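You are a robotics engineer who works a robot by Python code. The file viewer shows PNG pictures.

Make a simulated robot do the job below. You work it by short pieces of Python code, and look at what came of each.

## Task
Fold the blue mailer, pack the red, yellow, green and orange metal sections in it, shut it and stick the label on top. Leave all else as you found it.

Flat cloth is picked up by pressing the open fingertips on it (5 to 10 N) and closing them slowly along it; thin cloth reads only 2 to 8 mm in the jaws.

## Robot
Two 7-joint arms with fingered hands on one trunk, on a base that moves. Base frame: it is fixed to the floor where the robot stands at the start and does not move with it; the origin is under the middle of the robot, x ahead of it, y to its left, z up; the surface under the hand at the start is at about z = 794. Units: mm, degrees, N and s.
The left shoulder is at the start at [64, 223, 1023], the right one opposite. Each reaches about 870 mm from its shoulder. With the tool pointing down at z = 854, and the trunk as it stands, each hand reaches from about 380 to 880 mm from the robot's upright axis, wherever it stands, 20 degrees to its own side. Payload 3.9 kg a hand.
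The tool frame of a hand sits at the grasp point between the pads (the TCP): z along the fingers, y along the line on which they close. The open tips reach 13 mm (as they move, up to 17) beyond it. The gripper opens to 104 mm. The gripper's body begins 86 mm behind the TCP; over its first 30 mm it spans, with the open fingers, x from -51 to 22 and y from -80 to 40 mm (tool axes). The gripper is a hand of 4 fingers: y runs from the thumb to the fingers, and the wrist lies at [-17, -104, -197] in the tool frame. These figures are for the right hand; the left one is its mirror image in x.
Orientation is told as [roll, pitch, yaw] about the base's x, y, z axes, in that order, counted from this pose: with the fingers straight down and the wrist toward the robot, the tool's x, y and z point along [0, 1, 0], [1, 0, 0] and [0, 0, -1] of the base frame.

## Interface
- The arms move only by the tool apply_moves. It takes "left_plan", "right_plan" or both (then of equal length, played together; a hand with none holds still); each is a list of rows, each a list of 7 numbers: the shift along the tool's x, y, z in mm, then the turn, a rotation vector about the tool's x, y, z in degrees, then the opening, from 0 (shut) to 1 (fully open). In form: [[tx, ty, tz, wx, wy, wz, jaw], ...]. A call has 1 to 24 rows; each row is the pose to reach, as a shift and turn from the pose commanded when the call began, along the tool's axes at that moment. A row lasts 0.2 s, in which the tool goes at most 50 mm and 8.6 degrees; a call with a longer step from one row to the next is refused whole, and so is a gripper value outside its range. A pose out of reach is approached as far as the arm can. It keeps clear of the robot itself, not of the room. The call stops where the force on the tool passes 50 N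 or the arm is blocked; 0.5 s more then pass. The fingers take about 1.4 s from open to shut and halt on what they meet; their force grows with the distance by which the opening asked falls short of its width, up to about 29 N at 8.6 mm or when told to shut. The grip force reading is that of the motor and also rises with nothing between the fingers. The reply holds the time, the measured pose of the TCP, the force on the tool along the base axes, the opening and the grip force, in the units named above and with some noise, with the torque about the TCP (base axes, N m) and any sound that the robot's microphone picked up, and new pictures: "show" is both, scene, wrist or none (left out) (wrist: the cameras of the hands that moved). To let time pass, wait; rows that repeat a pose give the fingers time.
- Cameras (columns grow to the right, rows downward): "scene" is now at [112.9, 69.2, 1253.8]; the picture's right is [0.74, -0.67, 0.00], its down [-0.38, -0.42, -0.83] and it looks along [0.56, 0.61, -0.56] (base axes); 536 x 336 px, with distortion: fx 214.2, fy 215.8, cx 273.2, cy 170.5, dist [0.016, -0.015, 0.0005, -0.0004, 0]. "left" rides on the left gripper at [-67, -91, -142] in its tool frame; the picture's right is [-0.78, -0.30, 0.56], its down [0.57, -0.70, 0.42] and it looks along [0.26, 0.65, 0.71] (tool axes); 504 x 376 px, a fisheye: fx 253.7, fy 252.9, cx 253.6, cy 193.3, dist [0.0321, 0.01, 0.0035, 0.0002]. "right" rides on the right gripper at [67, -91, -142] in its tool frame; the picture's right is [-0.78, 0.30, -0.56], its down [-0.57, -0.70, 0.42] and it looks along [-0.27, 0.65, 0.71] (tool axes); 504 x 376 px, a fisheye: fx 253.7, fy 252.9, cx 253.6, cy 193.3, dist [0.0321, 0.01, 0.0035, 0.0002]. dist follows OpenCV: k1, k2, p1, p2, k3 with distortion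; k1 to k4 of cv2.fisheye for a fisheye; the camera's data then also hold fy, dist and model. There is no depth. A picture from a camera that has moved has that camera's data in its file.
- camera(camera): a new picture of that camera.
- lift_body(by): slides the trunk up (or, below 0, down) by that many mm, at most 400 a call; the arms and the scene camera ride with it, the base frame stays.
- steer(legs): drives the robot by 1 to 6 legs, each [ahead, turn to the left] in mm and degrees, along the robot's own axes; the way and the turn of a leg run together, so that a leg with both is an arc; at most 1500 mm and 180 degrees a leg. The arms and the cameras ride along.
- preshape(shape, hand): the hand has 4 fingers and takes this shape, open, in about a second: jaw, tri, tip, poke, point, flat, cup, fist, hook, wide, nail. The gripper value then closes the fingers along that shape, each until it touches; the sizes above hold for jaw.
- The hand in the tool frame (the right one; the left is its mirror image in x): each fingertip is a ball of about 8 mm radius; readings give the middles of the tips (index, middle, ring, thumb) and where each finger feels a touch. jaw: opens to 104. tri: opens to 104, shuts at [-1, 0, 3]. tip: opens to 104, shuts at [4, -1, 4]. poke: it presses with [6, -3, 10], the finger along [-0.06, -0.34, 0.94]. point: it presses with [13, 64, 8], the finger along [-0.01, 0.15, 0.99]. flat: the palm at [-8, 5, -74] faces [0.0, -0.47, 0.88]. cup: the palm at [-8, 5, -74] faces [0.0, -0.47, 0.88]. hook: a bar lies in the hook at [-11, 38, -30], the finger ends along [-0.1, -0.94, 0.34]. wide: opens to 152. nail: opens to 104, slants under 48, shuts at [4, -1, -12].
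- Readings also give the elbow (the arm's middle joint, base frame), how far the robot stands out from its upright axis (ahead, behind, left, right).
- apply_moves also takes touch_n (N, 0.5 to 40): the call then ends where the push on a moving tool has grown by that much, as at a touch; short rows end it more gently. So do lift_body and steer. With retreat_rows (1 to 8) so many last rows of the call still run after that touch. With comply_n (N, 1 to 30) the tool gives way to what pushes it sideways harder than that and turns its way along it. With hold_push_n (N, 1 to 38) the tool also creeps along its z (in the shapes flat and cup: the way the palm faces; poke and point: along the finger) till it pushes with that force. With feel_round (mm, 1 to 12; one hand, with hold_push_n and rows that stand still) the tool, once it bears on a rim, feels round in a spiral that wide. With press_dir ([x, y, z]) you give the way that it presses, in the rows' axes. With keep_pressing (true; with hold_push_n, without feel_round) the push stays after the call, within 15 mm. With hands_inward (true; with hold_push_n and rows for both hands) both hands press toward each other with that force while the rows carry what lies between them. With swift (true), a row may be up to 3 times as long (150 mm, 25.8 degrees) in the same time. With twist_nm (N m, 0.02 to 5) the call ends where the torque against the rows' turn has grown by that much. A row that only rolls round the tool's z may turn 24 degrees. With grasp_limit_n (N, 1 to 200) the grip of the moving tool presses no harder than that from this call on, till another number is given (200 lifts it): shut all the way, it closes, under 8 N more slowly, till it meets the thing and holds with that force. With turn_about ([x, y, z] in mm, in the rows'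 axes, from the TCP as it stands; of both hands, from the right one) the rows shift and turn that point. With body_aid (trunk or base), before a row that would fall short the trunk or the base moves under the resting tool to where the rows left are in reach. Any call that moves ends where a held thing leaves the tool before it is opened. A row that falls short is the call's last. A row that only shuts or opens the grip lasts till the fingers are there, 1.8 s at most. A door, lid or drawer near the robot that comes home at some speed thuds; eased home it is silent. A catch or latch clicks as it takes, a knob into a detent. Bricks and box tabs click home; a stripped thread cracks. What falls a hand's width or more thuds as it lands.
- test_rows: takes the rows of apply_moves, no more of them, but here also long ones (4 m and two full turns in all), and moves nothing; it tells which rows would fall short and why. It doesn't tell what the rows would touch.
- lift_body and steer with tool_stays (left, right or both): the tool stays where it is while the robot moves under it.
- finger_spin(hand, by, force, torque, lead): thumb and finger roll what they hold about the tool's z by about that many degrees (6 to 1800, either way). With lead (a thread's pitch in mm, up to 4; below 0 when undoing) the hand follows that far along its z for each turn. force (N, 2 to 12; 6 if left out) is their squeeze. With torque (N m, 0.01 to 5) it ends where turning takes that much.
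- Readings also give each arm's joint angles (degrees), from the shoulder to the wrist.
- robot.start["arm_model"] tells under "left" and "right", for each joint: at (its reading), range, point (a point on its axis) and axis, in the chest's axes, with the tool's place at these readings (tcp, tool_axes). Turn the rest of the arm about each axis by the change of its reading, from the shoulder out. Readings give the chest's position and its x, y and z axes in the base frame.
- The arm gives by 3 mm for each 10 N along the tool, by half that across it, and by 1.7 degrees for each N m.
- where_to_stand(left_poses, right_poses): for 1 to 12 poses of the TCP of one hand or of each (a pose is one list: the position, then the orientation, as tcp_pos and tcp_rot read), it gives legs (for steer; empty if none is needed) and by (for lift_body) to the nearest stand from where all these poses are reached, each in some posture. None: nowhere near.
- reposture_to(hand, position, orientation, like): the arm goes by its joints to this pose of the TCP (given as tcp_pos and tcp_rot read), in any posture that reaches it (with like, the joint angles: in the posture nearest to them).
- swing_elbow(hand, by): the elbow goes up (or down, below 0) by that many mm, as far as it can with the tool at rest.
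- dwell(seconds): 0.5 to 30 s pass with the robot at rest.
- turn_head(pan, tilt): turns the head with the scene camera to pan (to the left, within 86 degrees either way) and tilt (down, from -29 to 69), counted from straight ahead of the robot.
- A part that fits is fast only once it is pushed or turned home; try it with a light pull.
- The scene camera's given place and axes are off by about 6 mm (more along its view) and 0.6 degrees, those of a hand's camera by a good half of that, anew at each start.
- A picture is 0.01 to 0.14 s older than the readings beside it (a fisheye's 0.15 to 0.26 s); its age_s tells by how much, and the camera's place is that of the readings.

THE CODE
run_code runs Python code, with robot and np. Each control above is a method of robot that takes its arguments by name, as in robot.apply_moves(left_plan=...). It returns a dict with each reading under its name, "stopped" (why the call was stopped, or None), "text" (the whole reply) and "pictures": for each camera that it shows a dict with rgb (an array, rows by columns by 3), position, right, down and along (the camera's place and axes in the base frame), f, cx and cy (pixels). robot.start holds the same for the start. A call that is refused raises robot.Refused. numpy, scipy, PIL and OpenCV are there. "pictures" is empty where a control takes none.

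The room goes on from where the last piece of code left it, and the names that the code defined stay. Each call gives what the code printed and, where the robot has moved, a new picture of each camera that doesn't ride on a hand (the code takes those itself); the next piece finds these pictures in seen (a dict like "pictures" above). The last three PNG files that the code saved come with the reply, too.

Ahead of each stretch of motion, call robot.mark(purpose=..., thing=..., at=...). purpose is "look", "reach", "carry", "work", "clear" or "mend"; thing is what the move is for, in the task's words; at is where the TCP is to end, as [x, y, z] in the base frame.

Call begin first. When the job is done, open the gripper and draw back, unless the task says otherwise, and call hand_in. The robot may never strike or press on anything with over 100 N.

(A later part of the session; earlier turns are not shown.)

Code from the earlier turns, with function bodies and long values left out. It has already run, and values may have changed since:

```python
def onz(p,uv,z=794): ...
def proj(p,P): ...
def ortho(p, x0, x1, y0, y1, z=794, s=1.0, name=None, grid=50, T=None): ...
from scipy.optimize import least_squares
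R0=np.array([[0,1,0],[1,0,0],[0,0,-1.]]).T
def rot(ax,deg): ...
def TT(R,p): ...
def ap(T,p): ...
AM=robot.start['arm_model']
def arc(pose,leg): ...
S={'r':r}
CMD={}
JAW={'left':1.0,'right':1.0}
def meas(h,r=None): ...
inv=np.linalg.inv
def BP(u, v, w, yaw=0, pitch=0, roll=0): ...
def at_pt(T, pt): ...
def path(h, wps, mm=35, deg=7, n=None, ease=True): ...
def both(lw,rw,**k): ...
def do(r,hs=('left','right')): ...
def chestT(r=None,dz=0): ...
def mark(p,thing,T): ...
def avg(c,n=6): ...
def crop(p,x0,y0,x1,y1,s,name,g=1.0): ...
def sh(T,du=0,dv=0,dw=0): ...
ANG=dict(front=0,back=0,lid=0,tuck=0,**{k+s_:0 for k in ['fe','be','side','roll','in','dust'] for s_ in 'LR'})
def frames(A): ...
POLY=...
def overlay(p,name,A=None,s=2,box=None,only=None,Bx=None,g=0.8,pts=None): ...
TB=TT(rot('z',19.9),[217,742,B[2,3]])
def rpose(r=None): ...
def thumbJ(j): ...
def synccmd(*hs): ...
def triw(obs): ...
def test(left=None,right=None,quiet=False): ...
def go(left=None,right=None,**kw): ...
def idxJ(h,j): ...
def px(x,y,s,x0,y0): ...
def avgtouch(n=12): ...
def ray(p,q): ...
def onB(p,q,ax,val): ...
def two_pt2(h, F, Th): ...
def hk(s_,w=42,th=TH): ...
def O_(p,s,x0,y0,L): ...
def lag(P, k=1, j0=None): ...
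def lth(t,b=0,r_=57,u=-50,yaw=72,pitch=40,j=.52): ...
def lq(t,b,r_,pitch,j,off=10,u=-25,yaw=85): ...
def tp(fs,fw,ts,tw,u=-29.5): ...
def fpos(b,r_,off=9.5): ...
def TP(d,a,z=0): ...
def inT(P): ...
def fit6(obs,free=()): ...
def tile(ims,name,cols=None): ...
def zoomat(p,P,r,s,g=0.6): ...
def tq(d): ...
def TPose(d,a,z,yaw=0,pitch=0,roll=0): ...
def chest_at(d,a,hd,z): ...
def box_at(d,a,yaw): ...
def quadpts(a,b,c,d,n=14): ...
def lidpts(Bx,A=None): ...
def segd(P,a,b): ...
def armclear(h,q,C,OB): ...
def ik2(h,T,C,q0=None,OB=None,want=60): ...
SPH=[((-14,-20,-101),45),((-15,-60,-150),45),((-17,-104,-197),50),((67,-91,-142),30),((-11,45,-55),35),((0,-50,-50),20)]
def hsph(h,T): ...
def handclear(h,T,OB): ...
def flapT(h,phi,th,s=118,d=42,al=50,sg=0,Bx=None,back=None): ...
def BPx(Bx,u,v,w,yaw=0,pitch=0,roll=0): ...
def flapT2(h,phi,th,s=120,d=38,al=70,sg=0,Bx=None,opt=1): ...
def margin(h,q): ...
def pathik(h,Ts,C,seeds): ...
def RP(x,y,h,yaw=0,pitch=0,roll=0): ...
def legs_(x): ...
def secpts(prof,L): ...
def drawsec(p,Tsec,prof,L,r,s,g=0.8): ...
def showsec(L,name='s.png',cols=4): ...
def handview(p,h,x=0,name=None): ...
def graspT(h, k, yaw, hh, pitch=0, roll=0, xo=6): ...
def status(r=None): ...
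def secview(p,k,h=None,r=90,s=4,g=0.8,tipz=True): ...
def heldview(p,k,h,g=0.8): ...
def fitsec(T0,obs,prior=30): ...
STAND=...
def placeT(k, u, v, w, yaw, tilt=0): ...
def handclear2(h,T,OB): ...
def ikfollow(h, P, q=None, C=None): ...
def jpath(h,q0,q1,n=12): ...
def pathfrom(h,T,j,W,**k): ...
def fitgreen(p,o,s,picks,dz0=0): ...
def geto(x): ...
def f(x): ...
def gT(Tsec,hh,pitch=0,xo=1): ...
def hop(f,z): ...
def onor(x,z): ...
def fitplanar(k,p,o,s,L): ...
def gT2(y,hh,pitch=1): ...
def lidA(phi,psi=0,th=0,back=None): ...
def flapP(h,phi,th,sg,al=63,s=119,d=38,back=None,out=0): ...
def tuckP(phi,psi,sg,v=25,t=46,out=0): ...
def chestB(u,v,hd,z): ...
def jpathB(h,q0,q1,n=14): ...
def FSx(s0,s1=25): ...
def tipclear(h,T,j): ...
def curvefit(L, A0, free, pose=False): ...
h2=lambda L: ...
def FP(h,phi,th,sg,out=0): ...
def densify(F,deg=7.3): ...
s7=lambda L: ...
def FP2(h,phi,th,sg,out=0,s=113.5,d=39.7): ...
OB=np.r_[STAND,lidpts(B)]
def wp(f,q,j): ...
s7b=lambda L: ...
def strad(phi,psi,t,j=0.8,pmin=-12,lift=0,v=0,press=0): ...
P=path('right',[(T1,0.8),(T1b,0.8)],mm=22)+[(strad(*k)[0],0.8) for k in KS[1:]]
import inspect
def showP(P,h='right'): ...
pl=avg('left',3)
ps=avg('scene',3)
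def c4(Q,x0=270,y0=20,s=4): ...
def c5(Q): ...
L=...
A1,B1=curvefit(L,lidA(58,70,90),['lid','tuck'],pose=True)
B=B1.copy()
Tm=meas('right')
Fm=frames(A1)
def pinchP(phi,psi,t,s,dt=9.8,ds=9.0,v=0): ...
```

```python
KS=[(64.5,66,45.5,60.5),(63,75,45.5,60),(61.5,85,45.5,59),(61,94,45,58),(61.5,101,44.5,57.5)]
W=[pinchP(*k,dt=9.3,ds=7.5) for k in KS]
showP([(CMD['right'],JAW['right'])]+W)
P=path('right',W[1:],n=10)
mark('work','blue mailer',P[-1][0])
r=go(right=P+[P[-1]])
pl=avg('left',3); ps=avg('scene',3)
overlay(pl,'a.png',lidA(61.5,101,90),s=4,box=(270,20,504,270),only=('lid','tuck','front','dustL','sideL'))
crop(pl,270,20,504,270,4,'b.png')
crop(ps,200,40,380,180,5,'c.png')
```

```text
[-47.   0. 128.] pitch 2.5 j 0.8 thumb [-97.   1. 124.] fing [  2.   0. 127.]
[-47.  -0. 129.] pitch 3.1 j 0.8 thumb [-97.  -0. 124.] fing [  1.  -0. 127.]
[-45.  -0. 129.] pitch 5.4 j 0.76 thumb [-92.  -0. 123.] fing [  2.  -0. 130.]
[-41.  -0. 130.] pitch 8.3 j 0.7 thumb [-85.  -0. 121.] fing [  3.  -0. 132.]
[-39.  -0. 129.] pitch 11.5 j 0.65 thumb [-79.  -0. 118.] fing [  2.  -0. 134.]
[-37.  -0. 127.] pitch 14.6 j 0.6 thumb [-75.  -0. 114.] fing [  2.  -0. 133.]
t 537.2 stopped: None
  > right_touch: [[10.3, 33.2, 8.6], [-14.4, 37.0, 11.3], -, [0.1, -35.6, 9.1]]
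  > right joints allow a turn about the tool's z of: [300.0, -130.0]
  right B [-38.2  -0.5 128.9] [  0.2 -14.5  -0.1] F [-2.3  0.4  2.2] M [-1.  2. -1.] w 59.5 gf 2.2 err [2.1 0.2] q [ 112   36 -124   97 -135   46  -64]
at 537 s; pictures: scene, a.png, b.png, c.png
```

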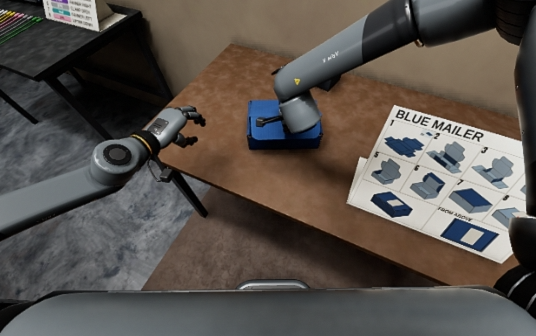

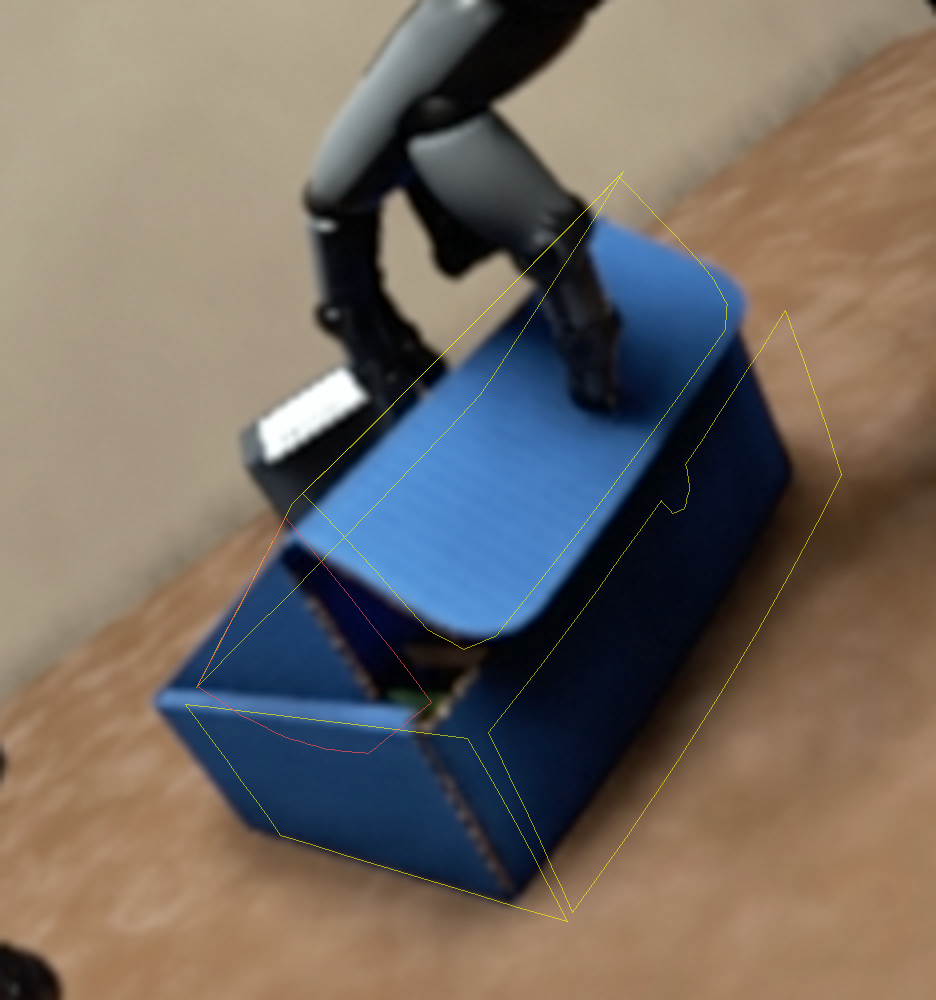

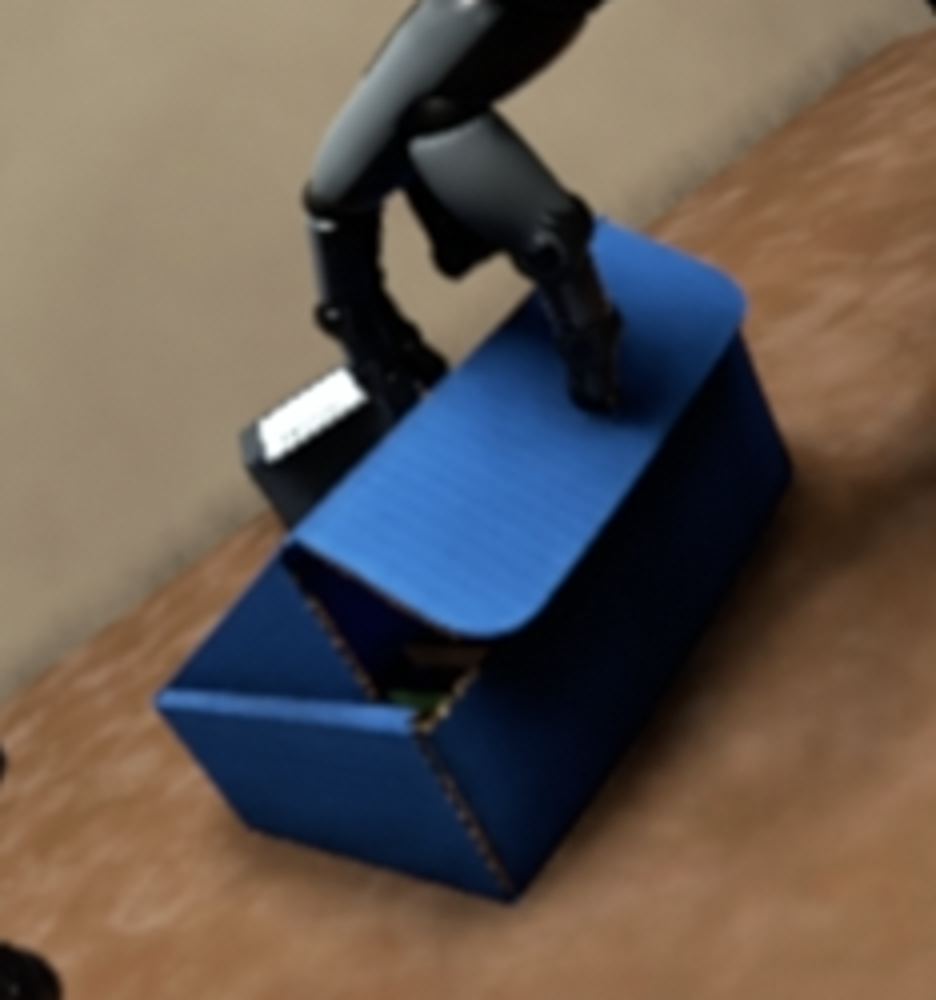

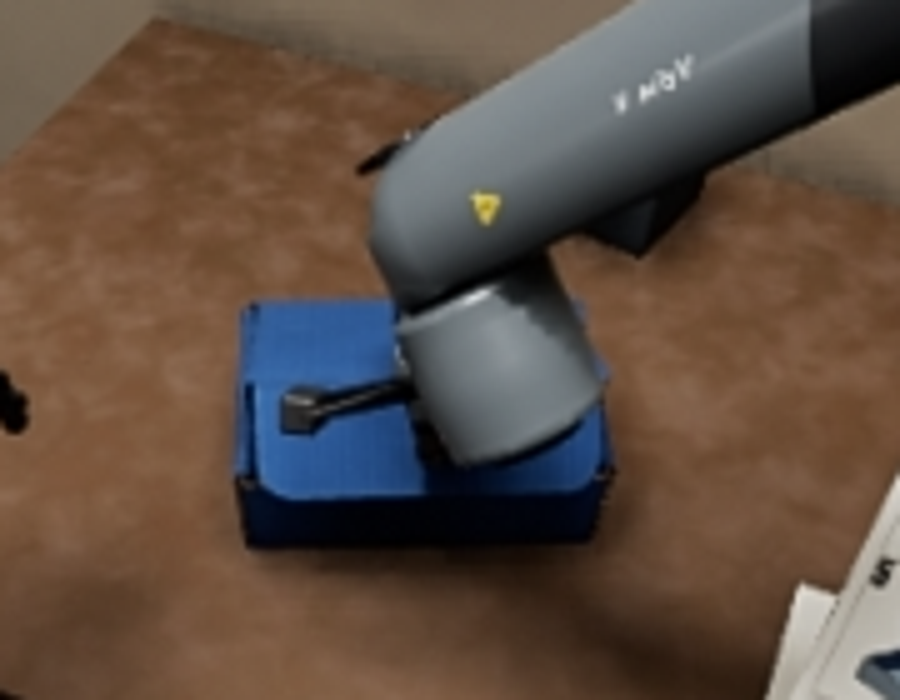

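```python
L=[(pl,c4([(515,902)]),'base',[(-80.5,123.75)]),
   (pl,c4([(248,828)]),'base',[(80.5,123.75)]),
   (pl,c4([(791,475)]),'base',[(-80.5,-123.75)]),
   (ps,c5([(249,547)]),'base',[(-80.5,123.75)]),
   (ps,c5([(594,539)]),'base',[(-80.5,-123.75)]),
   (pl,c4([(296,536)]),'tuck',[(316,108)]),
   (pl,c4([(598,217)]),'tuck',[(316,-108)]),
   (pl,c4([(380,590),(450,630),(495,634),(532,615),(600,520),(670,420),(738,328),(744,298),(715,262),(660,238)]),'tuck',POLY['tuck'][::-1]),
   (ps,c5([(300,498),(430,497),(555,494)]),'tuck',[(385,-91),(385,91)]),
  ]
A1,B1=curvefit(L,lidA(64,70,90),['lid','tuck'],pose=True)
print('phi',A1['lid']+A1['back']-90)
B=B1.copy(); ANG.update(lid=A1['lid'],tuck=A1['tuck'])
Tm=meas('right'); Fm=frames(A1); j=JAW['right']
for T in (Tm,CMD['right']):
    print('thumb in tuck',ap(inv(B@Fm['tuck']),ap(T,thumbJ(j))).round(1),'fing in lid',ap(inv(B@Fm['lid']),ap(T,[0,8+51*j,4])).round(1))
print(inT(B[:3,3]), rpose())
overlay(pl,'a.png',A1,s=4,box=(270,20,504,270),only=('lid','tuck','front','dustL','sideL'))
Hlab9=pl
pr=avg('right',3); overlay(pr,'b.png',A1,s=2,only=('lid','tuck','front'))
Plab=TP(569,518,70); print(ap(inv(B),Plab))
ims=[]
for k in ['Hlab','Hlab2','Hlab3','Hlab4','Hlab5','Hlab6','Hlab7','Hlab8','Qlab','Hlab9']:
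    try:
        p=globals()[k]; im,o=zoomat(p,TP(610,528,60),30,6,0.8); ims.append(im); print(k,inT(np.array(p['position'])).round(),o)
    except Exception as e: print(k,e)
tile(ims,'c.png',4)
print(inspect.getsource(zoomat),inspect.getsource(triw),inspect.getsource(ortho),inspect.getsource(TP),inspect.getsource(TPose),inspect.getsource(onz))
```

```text
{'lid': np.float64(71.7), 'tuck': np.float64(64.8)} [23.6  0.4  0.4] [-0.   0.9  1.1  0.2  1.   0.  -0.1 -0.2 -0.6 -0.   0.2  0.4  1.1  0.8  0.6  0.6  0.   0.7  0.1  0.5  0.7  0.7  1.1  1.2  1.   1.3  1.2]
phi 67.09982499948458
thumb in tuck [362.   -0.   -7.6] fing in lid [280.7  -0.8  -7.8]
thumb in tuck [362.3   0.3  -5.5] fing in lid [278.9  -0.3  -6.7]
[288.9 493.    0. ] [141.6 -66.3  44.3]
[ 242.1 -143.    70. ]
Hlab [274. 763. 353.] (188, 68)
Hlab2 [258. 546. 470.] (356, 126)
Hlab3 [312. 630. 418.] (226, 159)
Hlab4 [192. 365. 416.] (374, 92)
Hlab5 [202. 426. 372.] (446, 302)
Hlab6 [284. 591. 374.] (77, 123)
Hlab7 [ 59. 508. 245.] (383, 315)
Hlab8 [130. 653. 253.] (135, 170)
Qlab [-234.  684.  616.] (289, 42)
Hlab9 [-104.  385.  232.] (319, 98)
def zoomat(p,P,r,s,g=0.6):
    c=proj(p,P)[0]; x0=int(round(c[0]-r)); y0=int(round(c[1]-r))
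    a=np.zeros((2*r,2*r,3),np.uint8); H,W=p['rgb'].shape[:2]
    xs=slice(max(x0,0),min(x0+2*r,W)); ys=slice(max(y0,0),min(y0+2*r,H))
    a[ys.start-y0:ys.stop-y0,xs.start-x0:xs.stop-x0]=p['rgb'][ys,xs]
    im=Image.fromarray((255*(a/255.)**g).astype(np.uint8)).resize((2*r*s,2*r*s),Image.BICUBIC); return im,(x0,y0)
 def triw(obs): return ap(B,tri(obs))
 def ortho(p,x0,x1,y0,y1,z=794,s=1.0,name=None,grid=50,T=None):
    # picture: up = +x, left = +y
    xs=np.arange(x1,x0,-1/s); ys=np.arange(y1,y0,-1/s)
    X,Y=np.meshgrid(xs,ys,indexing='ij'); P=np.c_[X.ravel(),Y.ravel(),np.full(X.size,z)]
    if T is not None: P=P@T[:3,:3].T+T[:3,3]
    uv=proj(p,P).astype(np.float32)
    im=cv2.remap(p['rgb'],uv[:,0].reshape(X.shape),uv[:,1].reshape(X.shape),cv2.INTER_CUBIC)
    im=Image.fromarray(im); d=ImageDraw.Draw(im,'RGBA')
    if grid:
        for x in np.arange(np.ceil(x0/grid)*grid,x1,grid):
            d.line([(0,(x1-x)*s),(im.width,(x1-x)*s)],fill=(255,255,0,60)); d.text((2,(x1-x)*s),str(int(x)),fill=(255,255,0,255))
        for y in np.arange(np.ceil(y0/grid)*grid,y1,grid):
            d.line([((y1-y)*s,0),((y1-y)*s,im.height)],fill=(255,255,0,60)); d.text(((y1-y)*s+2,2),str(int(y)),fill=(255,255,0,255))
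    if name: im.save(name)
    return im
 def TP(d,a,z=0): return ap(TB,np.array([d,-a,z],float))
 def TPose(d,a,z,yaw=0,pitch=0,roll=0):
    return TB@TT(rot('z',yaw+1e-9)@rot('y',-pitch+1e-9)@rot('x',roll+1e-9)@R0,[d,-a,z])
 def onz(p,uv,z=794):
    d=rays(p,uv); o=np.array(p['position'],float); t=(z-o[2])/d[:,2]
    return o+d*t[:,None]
at 537 s; pictures: a.png, b.png, c.png
```

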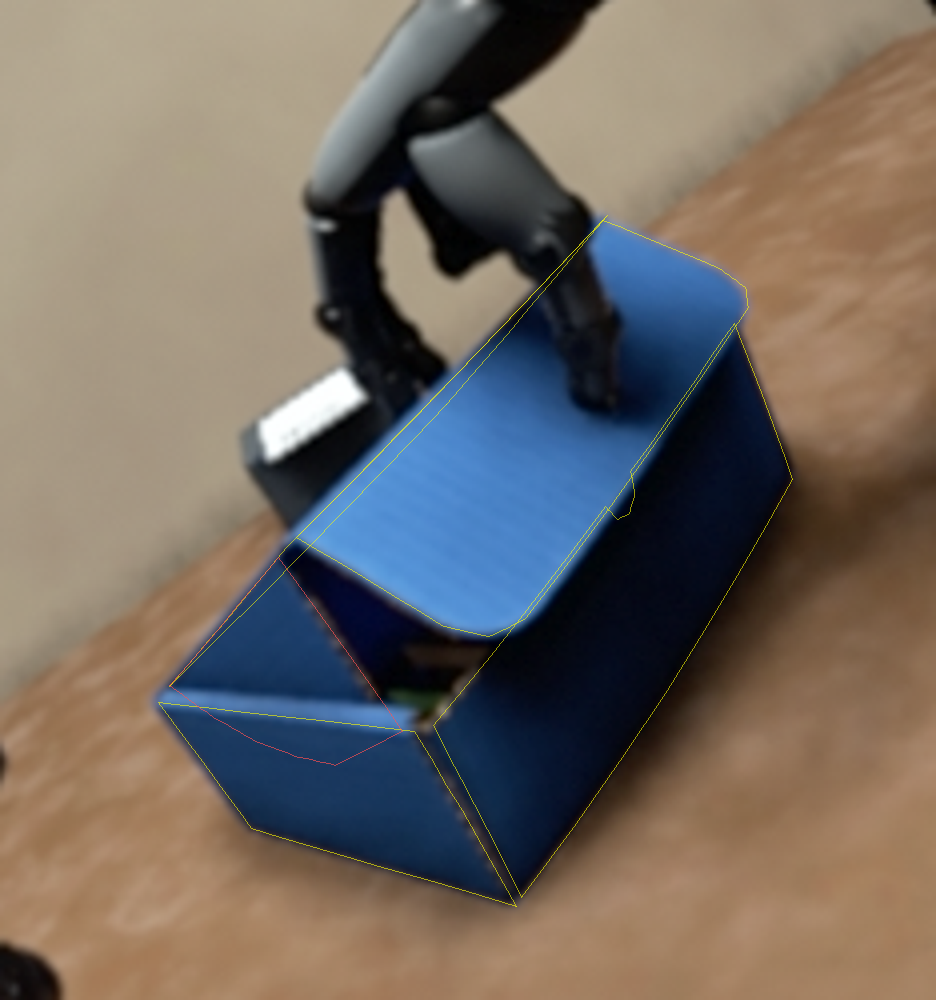

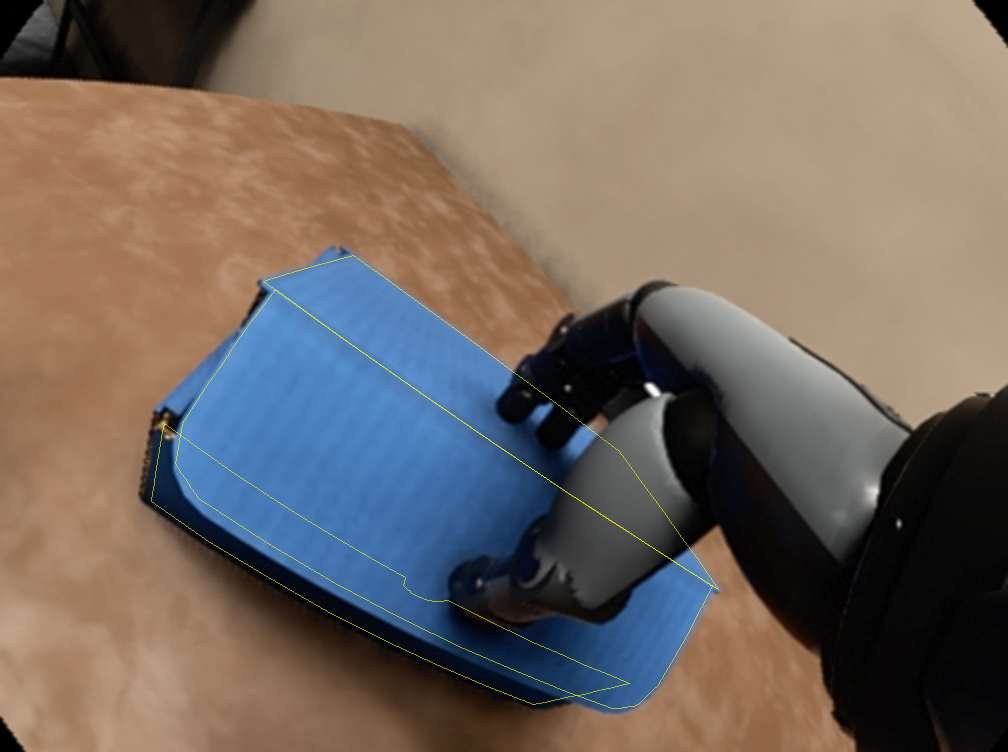

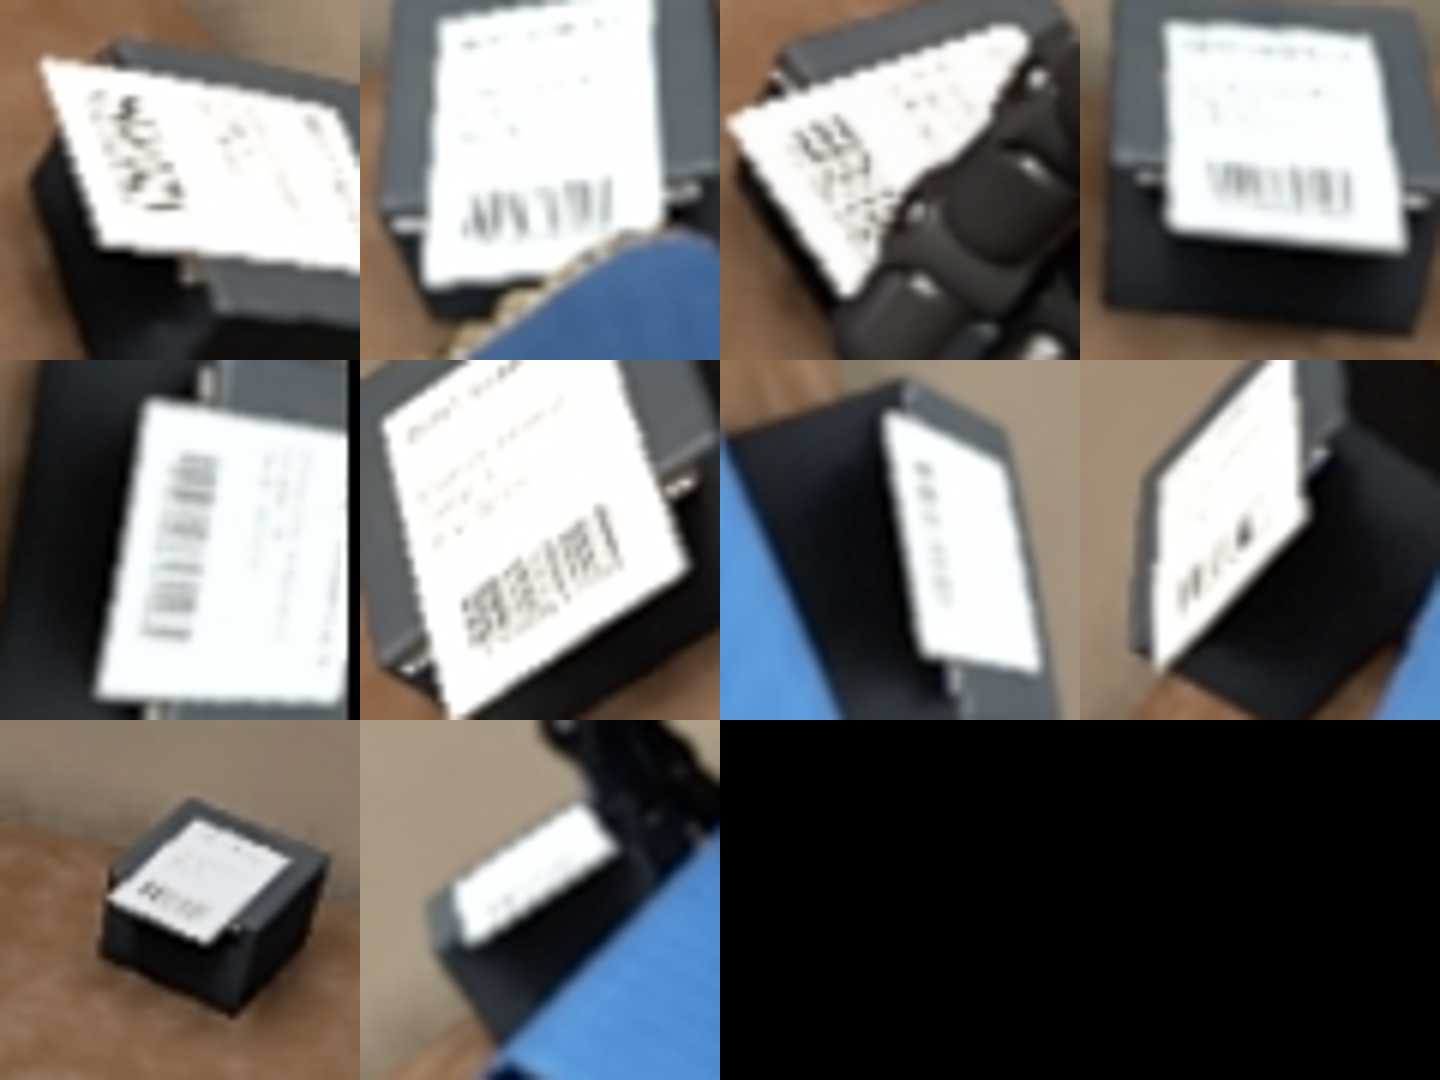

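```python
OBS={'Hlab':((188,68),dict(FL=(42,60),FR=(102,247),BL=(338,108))),
'Hlab2':((356,126),dict(FL=(65,285),BL=(80,20))),
'Hlab3':((226,159),dict(FL=(8,118),FR=(125,298),BL=(302,25))),
'Hlab4':((374,92),dict(FL=(88,233),FR=(327,250),BL=(85,23),BR=(291,37))),
'Hlab5':((446,302),dict(FL=(147,38),FR=(97,335))),
'Hlab6':((77,123),dict(FR=(330,207),BL=(23,63),FL=(87,362))),
'Hlab7':((383,315),dict(FL=(165,50),FR=(200,295),BR=(322,312),BL=(283,107))),
'Hlab8':((135,170),dict(FL=(76,312),FR=(228,155),BL=(80,128))),
'Qlab':((289,42),dict(FL=(108,178),FR=(210,226),BR=(291,140),BL=(196,101))),
'Hlab9':((319,98),dict(FL=(106,227),FR=(259,130),BL=(95,170),BR=(220,83)))}
def labT(x): return TB@TT(rot('z',x[3])@rot('y',x[6]+1e-9),[x[0],-x[1],x[2]])
def labC(x): return dict(FL=[0,x[5]/2,0],FR=[0,-x[5]/2,0],BL=[x[4],x[5]/2,0],BR=[x[4],-x[5]/2,0])
def resl(x):
    R=[]
    for k,(o,c) in OBS.items():
        for n,q in c.items(): R+=list(proj(globals()[k],ap(labT(x),labC(x)[n]))[0]-(np.array(o)+np.array(q)/6-.5))
    return np.array(R)
s=least_squares(resl,[569,518,70,-12,110,75,0],loss='soft_l1'); xl=s.x; print(xl.round(1)); print(resl(xl).reshape(-1,2).round(1).tolist())
LT=labT(xl); print(ap(inv(B),LT[:3,3]).round(1), (inv(B)@LT)[:3,0])
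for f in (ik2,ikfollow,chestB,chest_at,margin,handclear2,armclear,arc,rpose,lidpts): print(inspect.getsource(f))
print(type(OB), getattr(OB,'shape',None))
ims=[ortho(globals()[k],-40,150,-80,80,z=0,s=3,grid=20,T=LT) for k in ('Hlab4','Hlab6','Qlab')]
tile(ims,'a.png',3)
```

```text
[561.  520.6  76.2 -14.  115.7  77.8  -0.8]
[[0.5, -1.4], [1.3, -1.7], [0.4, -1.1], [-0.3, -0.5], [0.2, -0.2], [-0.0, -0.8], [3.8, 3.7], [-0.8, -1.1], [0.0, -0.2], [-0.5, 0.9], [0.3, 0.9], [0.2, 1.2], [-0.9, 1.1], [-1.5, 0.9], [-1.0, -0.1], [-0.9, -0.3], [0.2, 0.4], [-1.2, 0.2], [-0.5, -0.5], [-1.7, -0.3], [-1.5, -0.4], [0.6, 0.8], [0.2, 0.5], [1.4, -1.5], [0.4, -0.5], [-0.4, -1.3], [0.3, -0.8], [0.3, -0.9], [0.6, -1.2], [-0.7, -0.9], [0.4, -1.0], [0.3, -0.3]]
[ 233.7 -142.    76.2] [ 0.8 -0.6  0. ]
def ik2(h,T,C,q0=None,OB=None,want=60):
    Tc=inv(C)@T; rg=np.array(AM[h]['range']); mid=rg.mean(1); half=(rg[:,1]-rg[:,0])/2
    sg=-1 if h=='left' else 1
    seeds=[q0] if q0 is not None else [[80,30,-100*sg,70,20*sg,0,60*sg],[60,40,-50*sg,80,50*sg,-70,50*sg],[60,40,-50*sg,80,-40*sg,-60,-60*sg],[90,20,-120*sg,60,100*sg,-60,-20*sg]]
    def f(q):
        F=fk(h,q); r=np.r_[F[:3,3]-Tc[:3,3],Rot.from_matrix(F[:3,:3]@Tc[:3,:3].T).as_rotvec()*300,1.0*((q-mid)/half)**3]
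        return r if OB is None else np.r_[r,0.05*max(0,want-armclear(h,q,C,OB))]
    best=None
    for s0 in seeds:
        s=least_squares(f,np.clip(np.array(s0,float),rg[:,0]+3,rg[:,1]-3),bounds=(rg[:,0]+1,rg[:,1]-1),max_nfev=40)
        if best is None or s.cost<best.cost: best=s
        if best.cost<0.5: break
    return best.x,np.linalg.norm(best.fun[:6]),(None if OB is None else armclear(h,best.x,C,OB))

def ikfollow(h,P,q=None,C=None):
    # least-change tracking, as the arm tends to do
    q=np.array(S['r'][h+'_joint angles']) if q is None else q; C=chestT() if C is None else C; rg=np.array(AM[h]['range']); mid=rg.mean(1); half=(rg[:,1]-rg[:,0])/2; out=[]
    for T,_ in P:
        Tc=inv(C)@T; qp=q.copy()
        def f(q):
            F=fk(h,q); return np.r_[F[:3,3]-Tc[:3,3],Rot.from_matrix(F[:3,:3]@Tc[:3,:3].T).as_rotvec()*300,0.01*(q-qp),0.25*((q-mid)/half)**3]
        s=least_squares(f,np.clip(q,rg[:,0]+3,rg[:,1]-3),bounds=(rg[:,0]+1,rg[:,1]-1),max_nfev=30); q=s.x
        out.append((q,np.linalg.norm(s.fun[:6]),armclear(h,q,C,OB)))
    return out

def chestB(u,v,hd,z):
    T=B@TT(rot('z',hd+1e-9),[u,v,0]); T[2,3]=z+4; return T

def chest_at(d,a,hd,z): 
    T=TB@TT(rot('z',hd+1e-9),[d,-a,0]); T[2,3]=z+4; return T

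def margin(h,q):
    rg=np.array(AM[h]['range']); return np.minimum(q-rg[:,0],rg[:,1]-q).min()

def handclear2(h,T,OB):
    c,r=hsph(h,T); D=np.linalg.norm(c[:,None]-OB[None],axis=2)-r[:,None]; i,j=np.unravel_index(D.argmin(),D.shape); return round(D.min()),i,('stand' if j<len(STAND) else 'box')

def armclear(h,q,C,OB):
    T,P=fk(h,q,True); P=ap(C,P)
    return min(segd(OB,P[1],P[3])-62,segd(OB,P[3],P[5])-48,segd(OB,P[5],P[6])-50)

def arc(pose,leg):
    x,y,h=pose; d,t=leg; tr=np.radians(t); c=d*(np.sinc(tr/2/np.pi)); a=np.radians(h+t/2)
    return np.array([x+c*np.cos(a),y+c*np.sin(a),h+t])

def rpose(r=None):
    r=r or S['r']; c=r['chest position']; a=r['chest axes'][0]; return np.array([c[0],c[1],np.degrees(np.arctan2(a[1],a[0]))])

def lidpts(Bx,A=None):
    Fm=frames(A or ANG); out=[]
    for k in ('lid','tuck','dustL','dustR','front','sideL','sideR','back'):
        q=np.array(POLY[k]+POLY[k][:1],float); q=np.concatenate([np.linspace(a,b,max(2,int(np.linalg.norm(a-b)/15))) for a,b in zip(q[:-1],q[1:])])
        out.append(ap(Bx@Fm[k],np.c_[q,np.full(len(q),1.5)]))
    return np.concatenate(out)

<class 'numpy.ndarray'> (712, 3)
at 537 s; pictures: a.png
```

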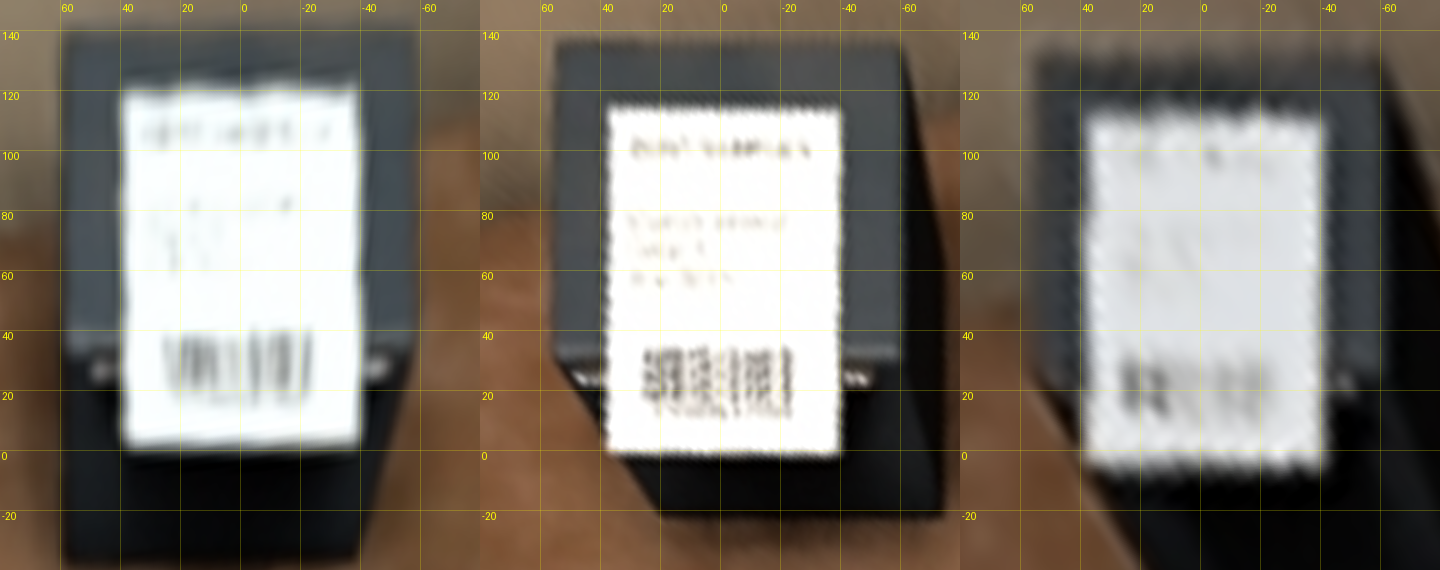

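```python
OB=np.concatenate([STAND,lidpts(B)])
Ash=lidA(90,90,90); OBs=np.concatenate([STAND,lidpts(B,Ash),ap(B,np.array([[u,v,80] for u in range(-80,81,20) for v in range(-120,121,20)],float))])
print(AM['left']['range'],AM['right']['range'])
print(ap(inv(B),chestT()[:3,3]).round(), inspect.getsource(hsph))
def LPose(x,y,z,pitch,up=False,yaw=0,LT_=None):
    R=rot('z',yaw+1e-9)@rot('y',-pitch)@R0
    if up: R=R@rot('z',180)
    return (LT if LT_ is None else LT_)@TT(R,[x,y,z])
def BU(u,v,w,yaw,pitch): return BP(u,v,w,yaw,pitch)@TT(rot('z',180),[0,0,0])
LT=labT(np.r_[xl[:6],0])
qL=np.array(S['r']['left_joint angles']); qR=np.array(S['r']['right_joint angles'])
for st in [(-520,42,0),(-480,42,0),(-450,42,0),(-480,10,-15)]:
    C=chestB(*st,1215); print('stand',st,inT(C[:3,3]).round())
    for nm,h,T,q0,O in [('stop','left',BP(105,40,50,-90,15),qL,OB),('stop60','left',BP(105,40,50,-75,20),qL,OB),('strad','right',CMD['right'],qR,OB),('strad0','right',BP(-30,0,130,0,0),qR,OB),('press','right',BP(-80,0,85,0,15),qR,OB),
        ('labD45','left',LPose(12,0,0,45),qL,OBs),('labD55','left',LPose(12,0,0,55),qL,OBs),('labU75','left',LPose(12,0,0,75,True),None,OBs),('layD','left',BP(-45,-19,100,0,55),qL,OBs),('layU','left',BU(-45,-19,100,0,60),None,OBs),('wipe','right',BP(20,-19,90,70,10),qR,OBs)]:
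        q,e,c=ik2(h,T,C,q0,O,want=30); print('  ',nm,q.round(),'err',round(e,1),'arm',round(c),'marg',round(margin(h,q)),'hand',handclear2(h,T,O))
```

```text
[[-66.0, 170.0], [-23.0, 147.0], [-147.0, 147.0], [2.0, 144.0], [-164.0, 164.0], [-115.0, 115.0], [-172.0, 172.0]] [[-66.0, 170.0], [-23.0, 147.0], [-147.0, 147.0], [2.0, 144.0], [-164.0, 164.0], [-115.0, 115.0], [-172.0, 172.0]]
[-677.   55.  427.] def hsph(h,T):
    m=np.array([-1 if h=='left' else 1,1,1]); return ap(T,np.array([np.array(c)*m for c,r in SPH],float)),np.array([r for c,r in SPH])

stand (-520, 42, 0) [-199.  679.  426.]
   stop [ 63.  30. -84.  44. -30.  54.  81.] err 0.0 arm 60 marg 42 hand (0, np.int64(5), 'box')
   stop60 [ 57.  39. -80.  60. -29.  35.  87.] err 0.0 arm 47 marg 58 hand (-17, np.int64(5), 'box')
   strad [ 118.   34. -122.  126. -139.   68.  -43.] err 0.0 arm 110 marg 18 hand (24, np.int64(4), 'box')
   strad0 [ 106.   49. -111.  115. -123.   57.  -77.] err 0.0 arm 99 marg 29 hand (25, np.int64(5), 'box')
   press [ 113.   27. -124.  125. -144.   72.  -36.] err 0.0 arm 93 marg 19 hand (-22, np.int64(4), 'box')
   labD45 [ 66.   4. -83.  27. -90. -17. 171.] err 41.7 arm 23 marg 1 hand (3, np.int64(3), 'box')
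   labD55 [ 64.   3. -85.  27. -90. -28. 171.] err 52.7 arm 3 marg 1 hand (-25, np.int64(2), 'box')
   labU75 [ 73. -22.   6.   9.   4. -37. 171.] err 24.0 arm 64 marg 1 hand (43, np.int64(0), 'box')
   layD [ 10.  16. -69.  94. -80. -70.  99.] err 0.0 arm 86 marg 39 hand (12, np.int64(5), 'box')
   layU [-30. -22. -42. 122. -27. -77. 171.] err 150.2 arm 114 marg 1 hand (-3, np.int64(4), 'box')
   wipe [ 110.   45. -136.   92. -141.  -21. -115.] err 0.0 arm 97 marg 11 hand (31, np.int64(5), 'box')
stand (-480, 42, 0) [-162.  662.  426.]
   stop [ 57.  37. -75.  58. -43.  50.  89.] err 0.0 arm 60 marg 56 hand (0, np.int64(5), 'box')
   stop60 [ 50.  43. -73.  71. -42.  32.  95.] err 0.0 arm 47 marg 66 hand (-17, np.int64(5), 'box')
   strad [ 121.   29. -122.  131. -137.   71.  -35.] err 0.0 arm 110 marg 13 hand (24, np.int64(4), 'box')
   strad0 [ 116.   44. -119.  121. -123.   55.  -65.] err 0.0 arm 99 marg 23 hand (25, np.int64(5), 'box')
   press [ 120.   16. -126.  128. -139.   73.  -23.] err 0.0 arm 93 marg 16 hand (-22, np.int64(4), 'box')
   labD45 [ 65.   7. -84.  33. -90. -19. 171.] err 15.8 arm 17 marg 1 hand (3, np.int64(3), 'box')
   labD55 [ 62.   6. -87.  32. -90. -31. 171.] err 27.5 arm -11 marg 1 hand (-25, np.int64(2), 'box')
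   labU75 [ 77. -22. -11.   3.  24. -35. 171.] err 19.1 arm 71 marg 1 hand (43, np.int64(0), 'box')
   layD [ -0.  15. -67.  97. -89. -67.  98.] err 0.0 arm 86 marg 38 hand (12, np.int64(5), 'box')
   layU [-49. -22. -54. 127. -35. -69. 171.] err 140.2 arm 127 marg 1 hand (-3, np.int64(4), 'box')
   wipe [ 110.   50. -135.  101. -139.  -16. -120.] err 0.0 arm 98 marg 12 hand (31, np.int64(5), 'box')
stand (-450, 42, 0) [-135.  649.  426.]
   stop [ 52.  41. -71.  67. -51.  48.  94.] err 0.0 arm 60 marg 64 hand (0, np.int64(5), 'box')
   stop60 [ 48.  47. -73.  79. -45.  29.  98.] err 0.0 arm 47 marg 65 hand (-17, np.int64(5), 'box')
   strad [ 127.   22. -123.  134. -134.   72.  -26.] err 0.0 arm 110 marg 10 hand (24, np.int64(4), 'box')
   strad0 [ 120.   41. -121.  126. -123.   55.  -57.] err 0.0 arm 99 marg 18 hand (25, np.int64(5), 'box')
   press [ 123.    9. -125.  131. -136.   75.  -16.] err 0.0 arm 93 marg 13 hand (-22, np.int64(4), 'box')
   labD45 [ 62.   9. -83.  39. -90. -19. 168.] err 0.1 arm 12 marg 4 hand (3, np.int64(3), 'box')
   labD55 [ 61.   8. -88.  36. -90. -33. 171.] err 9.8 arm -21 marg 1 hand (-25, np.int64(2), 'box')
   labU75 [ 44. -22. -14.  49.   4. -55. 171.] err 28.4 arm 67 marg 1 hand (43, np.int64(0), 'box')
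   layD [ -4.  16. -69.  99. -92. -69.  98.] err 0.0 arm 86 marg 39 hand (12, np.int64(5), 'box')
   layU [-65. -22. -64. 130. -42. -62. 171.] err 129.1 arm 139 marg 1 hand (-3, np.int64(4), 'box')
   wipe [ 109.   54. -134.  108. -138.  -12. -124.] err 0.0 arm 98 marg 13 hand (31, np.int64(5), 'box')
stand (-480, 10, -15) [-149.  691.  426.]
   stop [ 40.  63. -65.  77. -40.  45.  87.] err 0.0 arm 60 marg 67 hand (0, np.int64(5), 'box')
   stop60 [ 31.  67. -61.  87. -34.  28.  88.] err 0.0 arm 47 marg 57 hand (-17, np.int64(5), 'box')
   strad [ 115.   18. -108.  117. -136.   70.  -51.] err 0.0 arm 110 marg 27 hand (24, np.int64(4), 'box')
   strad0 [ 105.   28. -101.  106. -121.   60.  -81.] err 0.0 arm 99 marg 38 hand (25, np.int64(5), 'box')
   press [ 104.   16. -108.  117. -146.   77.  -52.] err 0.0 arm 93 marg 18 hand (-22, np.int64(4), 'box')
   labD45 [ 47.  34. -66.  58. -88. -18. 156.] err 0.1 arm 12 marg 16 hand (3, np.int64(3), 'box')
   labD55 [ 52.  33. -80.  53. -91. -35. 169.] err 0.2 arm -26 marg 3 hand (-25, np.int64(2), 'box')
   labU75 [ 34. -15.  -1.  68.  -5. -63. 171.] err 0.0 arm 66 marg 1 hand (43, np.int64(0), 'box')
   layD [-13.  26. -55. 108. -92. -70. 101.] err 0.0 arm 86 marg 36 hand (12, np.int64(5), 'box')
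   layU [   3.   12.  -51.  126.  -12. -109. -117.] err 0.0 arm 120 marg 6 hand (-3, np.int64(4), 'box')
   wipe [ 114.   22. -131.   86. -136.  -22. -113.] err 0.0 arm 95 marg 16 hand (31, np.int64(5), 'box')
at 537 s; pictures: none, as the robot has not moved
```

```python
print(SPH)
def obs_shut(Bx): return np.concatenate([STAND,lidpts(Bx,Ash),ap(Bx,np.array([[u,v,80] for u in range(-80,81,20) for v in range(-120,121,20)],float))])
for leg in ([200,-15],[210,-20]):
    ps_=arc(rpose(),leg); C=TT(rot('z',ps_[2]),[ps_[0],ps_[1],chestT()[2,3]]); print(leg,ap(inv(B),C[:3,3]).round(),inT(C[:3,3]).round())
    for du in (0,-60,-90):
        O=obs_shut(B@TT(np.eye(3),[du,0,0]))
        for pit,yw in ((45,0),(50,0),(55,0),(55,-10)):
            T=LPose(12,0,0,pit,yaw=yw); q,e,c=ik2('left',T,C,qL,O,want=30); print('  du',du,'pitch',pit,yw,q.round(),'err',round(e,1),'arm',round(c),'marg',round(margin('left',q)),'hand',handclear2('left',T,O)[:2])
        for nm,h,T,q0 in [('strad','right',BP(-40+du,0,125,0,10),qR),('press','right',BP(-80+du,0,100,0,15),qR),('layD','left',BP(-45+du,-19,100,0,55),qL)]:
            q,e,c=ik2(h,T,C,q0,O,want=30); print('     ',nm,q.round(),'err',round(e,1),'arm',round(c),'marg',round(margin(h,q)))
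```

```text
[((-14, -20, -101), 45), ((-15, -60, -150), 45), ((-17, -104, -197), 50), ((67, -91, -142), 30), ((-11, 45, -55), 35), ((0, -50, -50), 20)]
[200, -15] [-480.   26.  427.] [-155.  676.  427.]
  du 0 pitch 45 0 [ 45.  32. -63.  57. -88. -17. 152.] err 0.1 arm 12 marg 20 hand (3, np.int64(3))
  du 0 pitch 50 0 [ 50.  33. -73.  55. -89. -27. 162.] err 0.1 arm -7 marg 10 hand (-10, np.int64(3))
  du 0 pitch 55 0 [ 51.  32. -78.  52. -90. -35. 168.] err 0.2 arm -26 marg 4 hand (-25, np.int64(2))
  du 0 pitch 55 -10 [ 56.  36. -86.  56. -90. -35. 171.] err 32.3 arm -12 marg 1 hand (-24, np.int64(3))
      strad [ 111.   24. -107.  114. -134.   64.  -62.] err 0.0 arm 142 marg 30
      press [ 115.   14. -112.  119. -141.   71.  -44.] err 0.0 arm 133 marg 23
      layD [-13.  23. -56. 107. -92. -71. 101.] err 0.0 arm 86 marg 37
  du -60 pitch 45 0 [ 45.  32. -63.  57. -88. -17. 153.] err 0.0 arm 39 marg 19 hand (28, np.int64(3))
  du -60 pitch 50 0 [ 50.  33. -73.  55. -89. -27. 162.] err 0.0 arm 24 marg 10 hand (19, np.int64(3))
  du -60 pitch 55 0 [ 57.  33. -90.  52. -80. -40. 168.] err 0.1 arm 12 marg 4 hand (12, np.int64(2))
  du -60 pitch 55 -10 [ 56.  36. -86.  56. -90. -35. 171.] err 32.3 arm 18 marg 1 hand (26, np.int64(3))
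      strad [ 118.   19. -109.  123. -133.   67.  -49.] err 0.0 arm 142 marg 21
      press [ 117.    9. -110.  126. -139.   80.  -37.] err 0.0 arm 133 marg 18
      layD [-18.  24. -62. 109. -98. -76. 101.] err 0.0 arm 86 marg 35
  du -90 pitch 45 0 [ 45.  32. -63.  57. -88. -17. 153.] err 0.0 arm 54 marg 19 hand (54, np.int64(3))
  du -90 pitch 50 0 [ 50.  33. -73.  55. -89. -27. 162.] err 0.0 arm 43 marg 10 hand (47, np.int64(3))
  du -90 pitch 55 0 [ 51.  32. -78.  52. -90. -35. 168.] err 0.0 arm 31 marg 4 hand (40, np.int64(2))
  du -90 pitch 55 -10 [ 56.  36. -86.  56. -90. -35. 171.] err 32.3 arm 42 marg 1 hand (56, np.int64(3))
      strad [ 122.   16. -109.  126. -131.   69.  -43.] err 0.0 arm 142 marg 18
      press [ 124.    2. -110.  128. -134.   79.  -27.] err 0.0 arm 133 marg 16
      layD [ -20.   24.  -65.  109. -102.  -79.  102.] err 0.0 arm 86 marg 35
[210, -20] [-472.   15.  427.] [-144.  682.  427.]
  du 0 pitch 45 0 [ 33.  37. -50.  66. -87. -15. 142.] err 0.1 arm 12 marg 30 hand (3, np.int64(3))
  du 0 pitch 50 0 [ 40.  41. -63.  64. -89. -26. 155.] err 0.1 arm -7 marg 17 hand (-10, np.int64(3))
  du 0 pitch 55 0 [ 42.  41. -69.  61. -91. -34. 162.] err 0.2 arm -26 marg 10 hand (-25, np.int64(2))
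  du 0 pitch 55 -10 [ 52.  45. -84.  63. -90. -37. 171.] err 23.4 arm -15 marg 1 hand (-24, np.int64(3))
      strad [ 112.   18. -104.  110. -133.   63.  -64.] err 0.0 arm 142 marg 31
      press [ 105.   15. -104.  117. -145.   76.  -56.] err 0.0 arm 126 marg 19
      layD [-18.  27. -53. 111. -94. -74. 102.] err 0.0 arm 86 marg 33
  du -60 pitch 45 0 [ 33.  37. -50.  66. -87. -15. 143.] err 0.0 arm 36 marg 29 hand (28, np.int64(3))
  du -60 pitch 50 0 [ 41.  41. -65.  64. -87. -27. 155.] err 0.0 arm 24 marg 17 hand (19, np.int64(3))
  du -60 pitch 55 0 [ 48.  42. -80.  62. -83. -39. 162.] err 0.1 arm 12 marg 10 hand (12, np.int64(2))
  du -60 pitch 55 -10 [ 52.  45. -84.  63. -90. -37. 171.] err 23.4 arm 23 marg 1 hand (26, np.int64(3))
      strad [ 117.   15. -105.  119. -133.   68.  -53.] err 0.0 arm 142 marg 25
      press [ 118.    5. -108.  123. -139.   78.  -39.] err 0.0 arm 133 marg 21
      layD [ -22.   27.  -59.  112. -100.  -79.  103.] err 0.0 arm 86 marg 32
  du -90 pitch 45 0 [ 33.  37. -50.  66. -87. -15. 143.] err 0.0 arm 49 marg 29 hand (54, np.int64(3))
  du -90 pitch 50 0 [ 40.  41. -63.  64. -89. -26. 155.] err 0.0 arm 42 marg 17 hand (47, np.int64(3))
  du -90 pitch 55 0 [ 43.  41. -71.  61. -90. -35. 162.] err 0.0 arm 31 marg 10 hand (40, np.int64(2))
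  du -90 pitch 55 -10 [ 52.  45. -84.  63. -90. -37. 171.] err 23.4 arm 48 marg 1 hand (56, np.int64(3))
      strad [ 120.   13. -105.  123. -132.   71.  -48.] err 0.0 arm 142 marg 21
      press [ 120.    1. -107.  126. -137.   81.  -34.] err 0.0 arm 133 marg 18
      layD [ -25.   27.  -63.  112. -103.  -82.  104.] err 0.0 arm 86 marg 32
at 537 s; pictures: none, as the robot has not moved
```

```python
leg=[210,-20]
def Cat(f):
    ps_=arc(rpose(),[leg[0]*f,leg[1]*f]); return TT(rot('z',ps_[2]),[ps_[0],ps_[1],chestT()[2,3]])
C0=Cat(0); C1=Cat(1)
Tpost=BP(125,190,130,-85,18); Tpre=C0@inv(C1)@Tpost
print((inv(B)@Tpre)[:3,3].round())
PL=path('left',[(Tpre,0.8)],mm=40,deg=7.5)
o=ikfollow('left',PL); print([ (q.round().tolist(),round(e)) for q,e,c in o[::3]],o[-1])
print(test(left=PL))
q=qR.copy()
for f in np.linspace(0,1,6):
    C=Cat(f); q,e,c=ikfollow('right',[(CMD['right'],0)],q,C)[0]; TL=C@inv(C0)@Tpre
    cl,rl=hsph('left',TL); cr,rr=hsph('right',CMD['right'])
    print(round(f,1),q.round(),round(e),round(c),'left',(inv(B)@TL)[:3,3].round(),handclear2('left',TL,OB)[0],'hands',round((np.linalg.norm(cl[:,None]-cr[None],axis=2)-rl[:,None]-rr[None]).min()))
qq=o[-1][0]
Tstop=BP(106,42,52,-90,15)
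o2=ikfollow('left',pathfrom('left',Tpost,.8,[BP(120,70,95,-90,15),Tstop,sh(Tstop,-80,0,0)]),qq,C1); print([(q.round().tolist(),round(e)) for q,e,c in o2[::2]])
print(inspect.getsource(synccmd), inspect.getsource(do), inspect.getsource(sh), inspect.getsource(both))
```

```text
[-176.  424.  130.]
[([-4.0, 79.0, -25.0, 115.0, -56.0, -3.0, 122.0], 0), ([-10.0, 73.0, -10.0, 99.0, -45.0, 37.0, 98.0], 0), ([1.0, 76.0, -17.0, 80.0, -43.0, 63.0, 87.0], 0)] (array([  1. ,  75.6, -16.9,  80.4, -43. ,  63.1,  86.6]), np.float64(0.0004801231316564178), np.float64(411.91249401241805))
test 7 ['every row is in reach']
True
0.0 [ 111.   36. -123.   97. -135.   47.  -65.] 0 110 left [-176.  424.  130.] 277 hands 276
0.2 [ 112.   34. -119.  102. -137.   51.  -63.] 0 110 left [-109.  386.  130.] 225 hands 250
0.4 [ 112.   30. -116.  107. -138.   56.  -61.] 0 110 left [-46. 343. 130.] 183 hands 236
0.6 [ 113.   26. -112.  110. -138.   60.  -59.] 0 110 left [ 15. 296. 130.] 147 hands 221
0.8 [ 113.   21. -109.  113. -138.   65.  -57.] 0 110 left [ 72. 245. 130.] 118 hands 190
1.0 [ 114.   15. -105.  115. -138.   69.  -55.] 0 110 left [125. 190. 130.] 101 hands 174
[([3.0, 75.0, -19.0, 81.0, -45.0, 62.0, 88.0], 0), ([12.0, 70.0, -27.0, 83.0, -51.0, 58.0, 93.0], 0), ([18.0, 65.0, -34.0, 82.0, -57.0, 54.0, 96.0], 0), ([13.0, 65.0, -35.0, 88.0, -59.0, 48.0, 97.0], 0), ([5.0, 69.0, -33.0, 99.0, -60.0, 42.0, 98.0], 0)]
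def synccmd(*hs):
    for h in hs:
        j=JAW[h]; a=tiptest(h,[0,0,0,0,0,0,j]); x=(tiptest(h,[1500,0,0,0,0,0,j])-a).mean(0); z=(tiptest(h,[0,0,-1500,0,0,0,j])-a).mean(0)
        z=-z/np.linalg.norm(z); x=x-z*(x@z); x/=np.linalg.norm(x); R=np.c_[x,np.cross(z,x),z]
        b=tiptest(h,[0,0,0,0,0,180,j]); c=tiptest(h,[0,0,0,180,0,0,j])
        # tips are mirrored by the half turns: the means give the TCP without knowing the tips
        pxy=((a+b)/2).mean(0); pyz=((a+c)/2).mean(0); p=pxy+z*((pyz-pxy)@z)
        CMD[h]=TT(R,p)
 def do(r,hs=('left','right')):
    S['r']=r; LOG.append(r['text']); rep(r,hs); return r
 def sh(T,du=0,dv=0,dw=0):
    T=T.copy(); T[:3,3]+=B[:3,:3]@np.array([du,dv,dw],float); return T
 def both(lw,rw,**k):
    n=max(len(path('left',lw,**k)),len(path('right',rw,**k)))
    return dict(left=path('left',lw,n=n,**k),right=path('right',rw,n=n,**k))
at 537 s; pictures: scene
```

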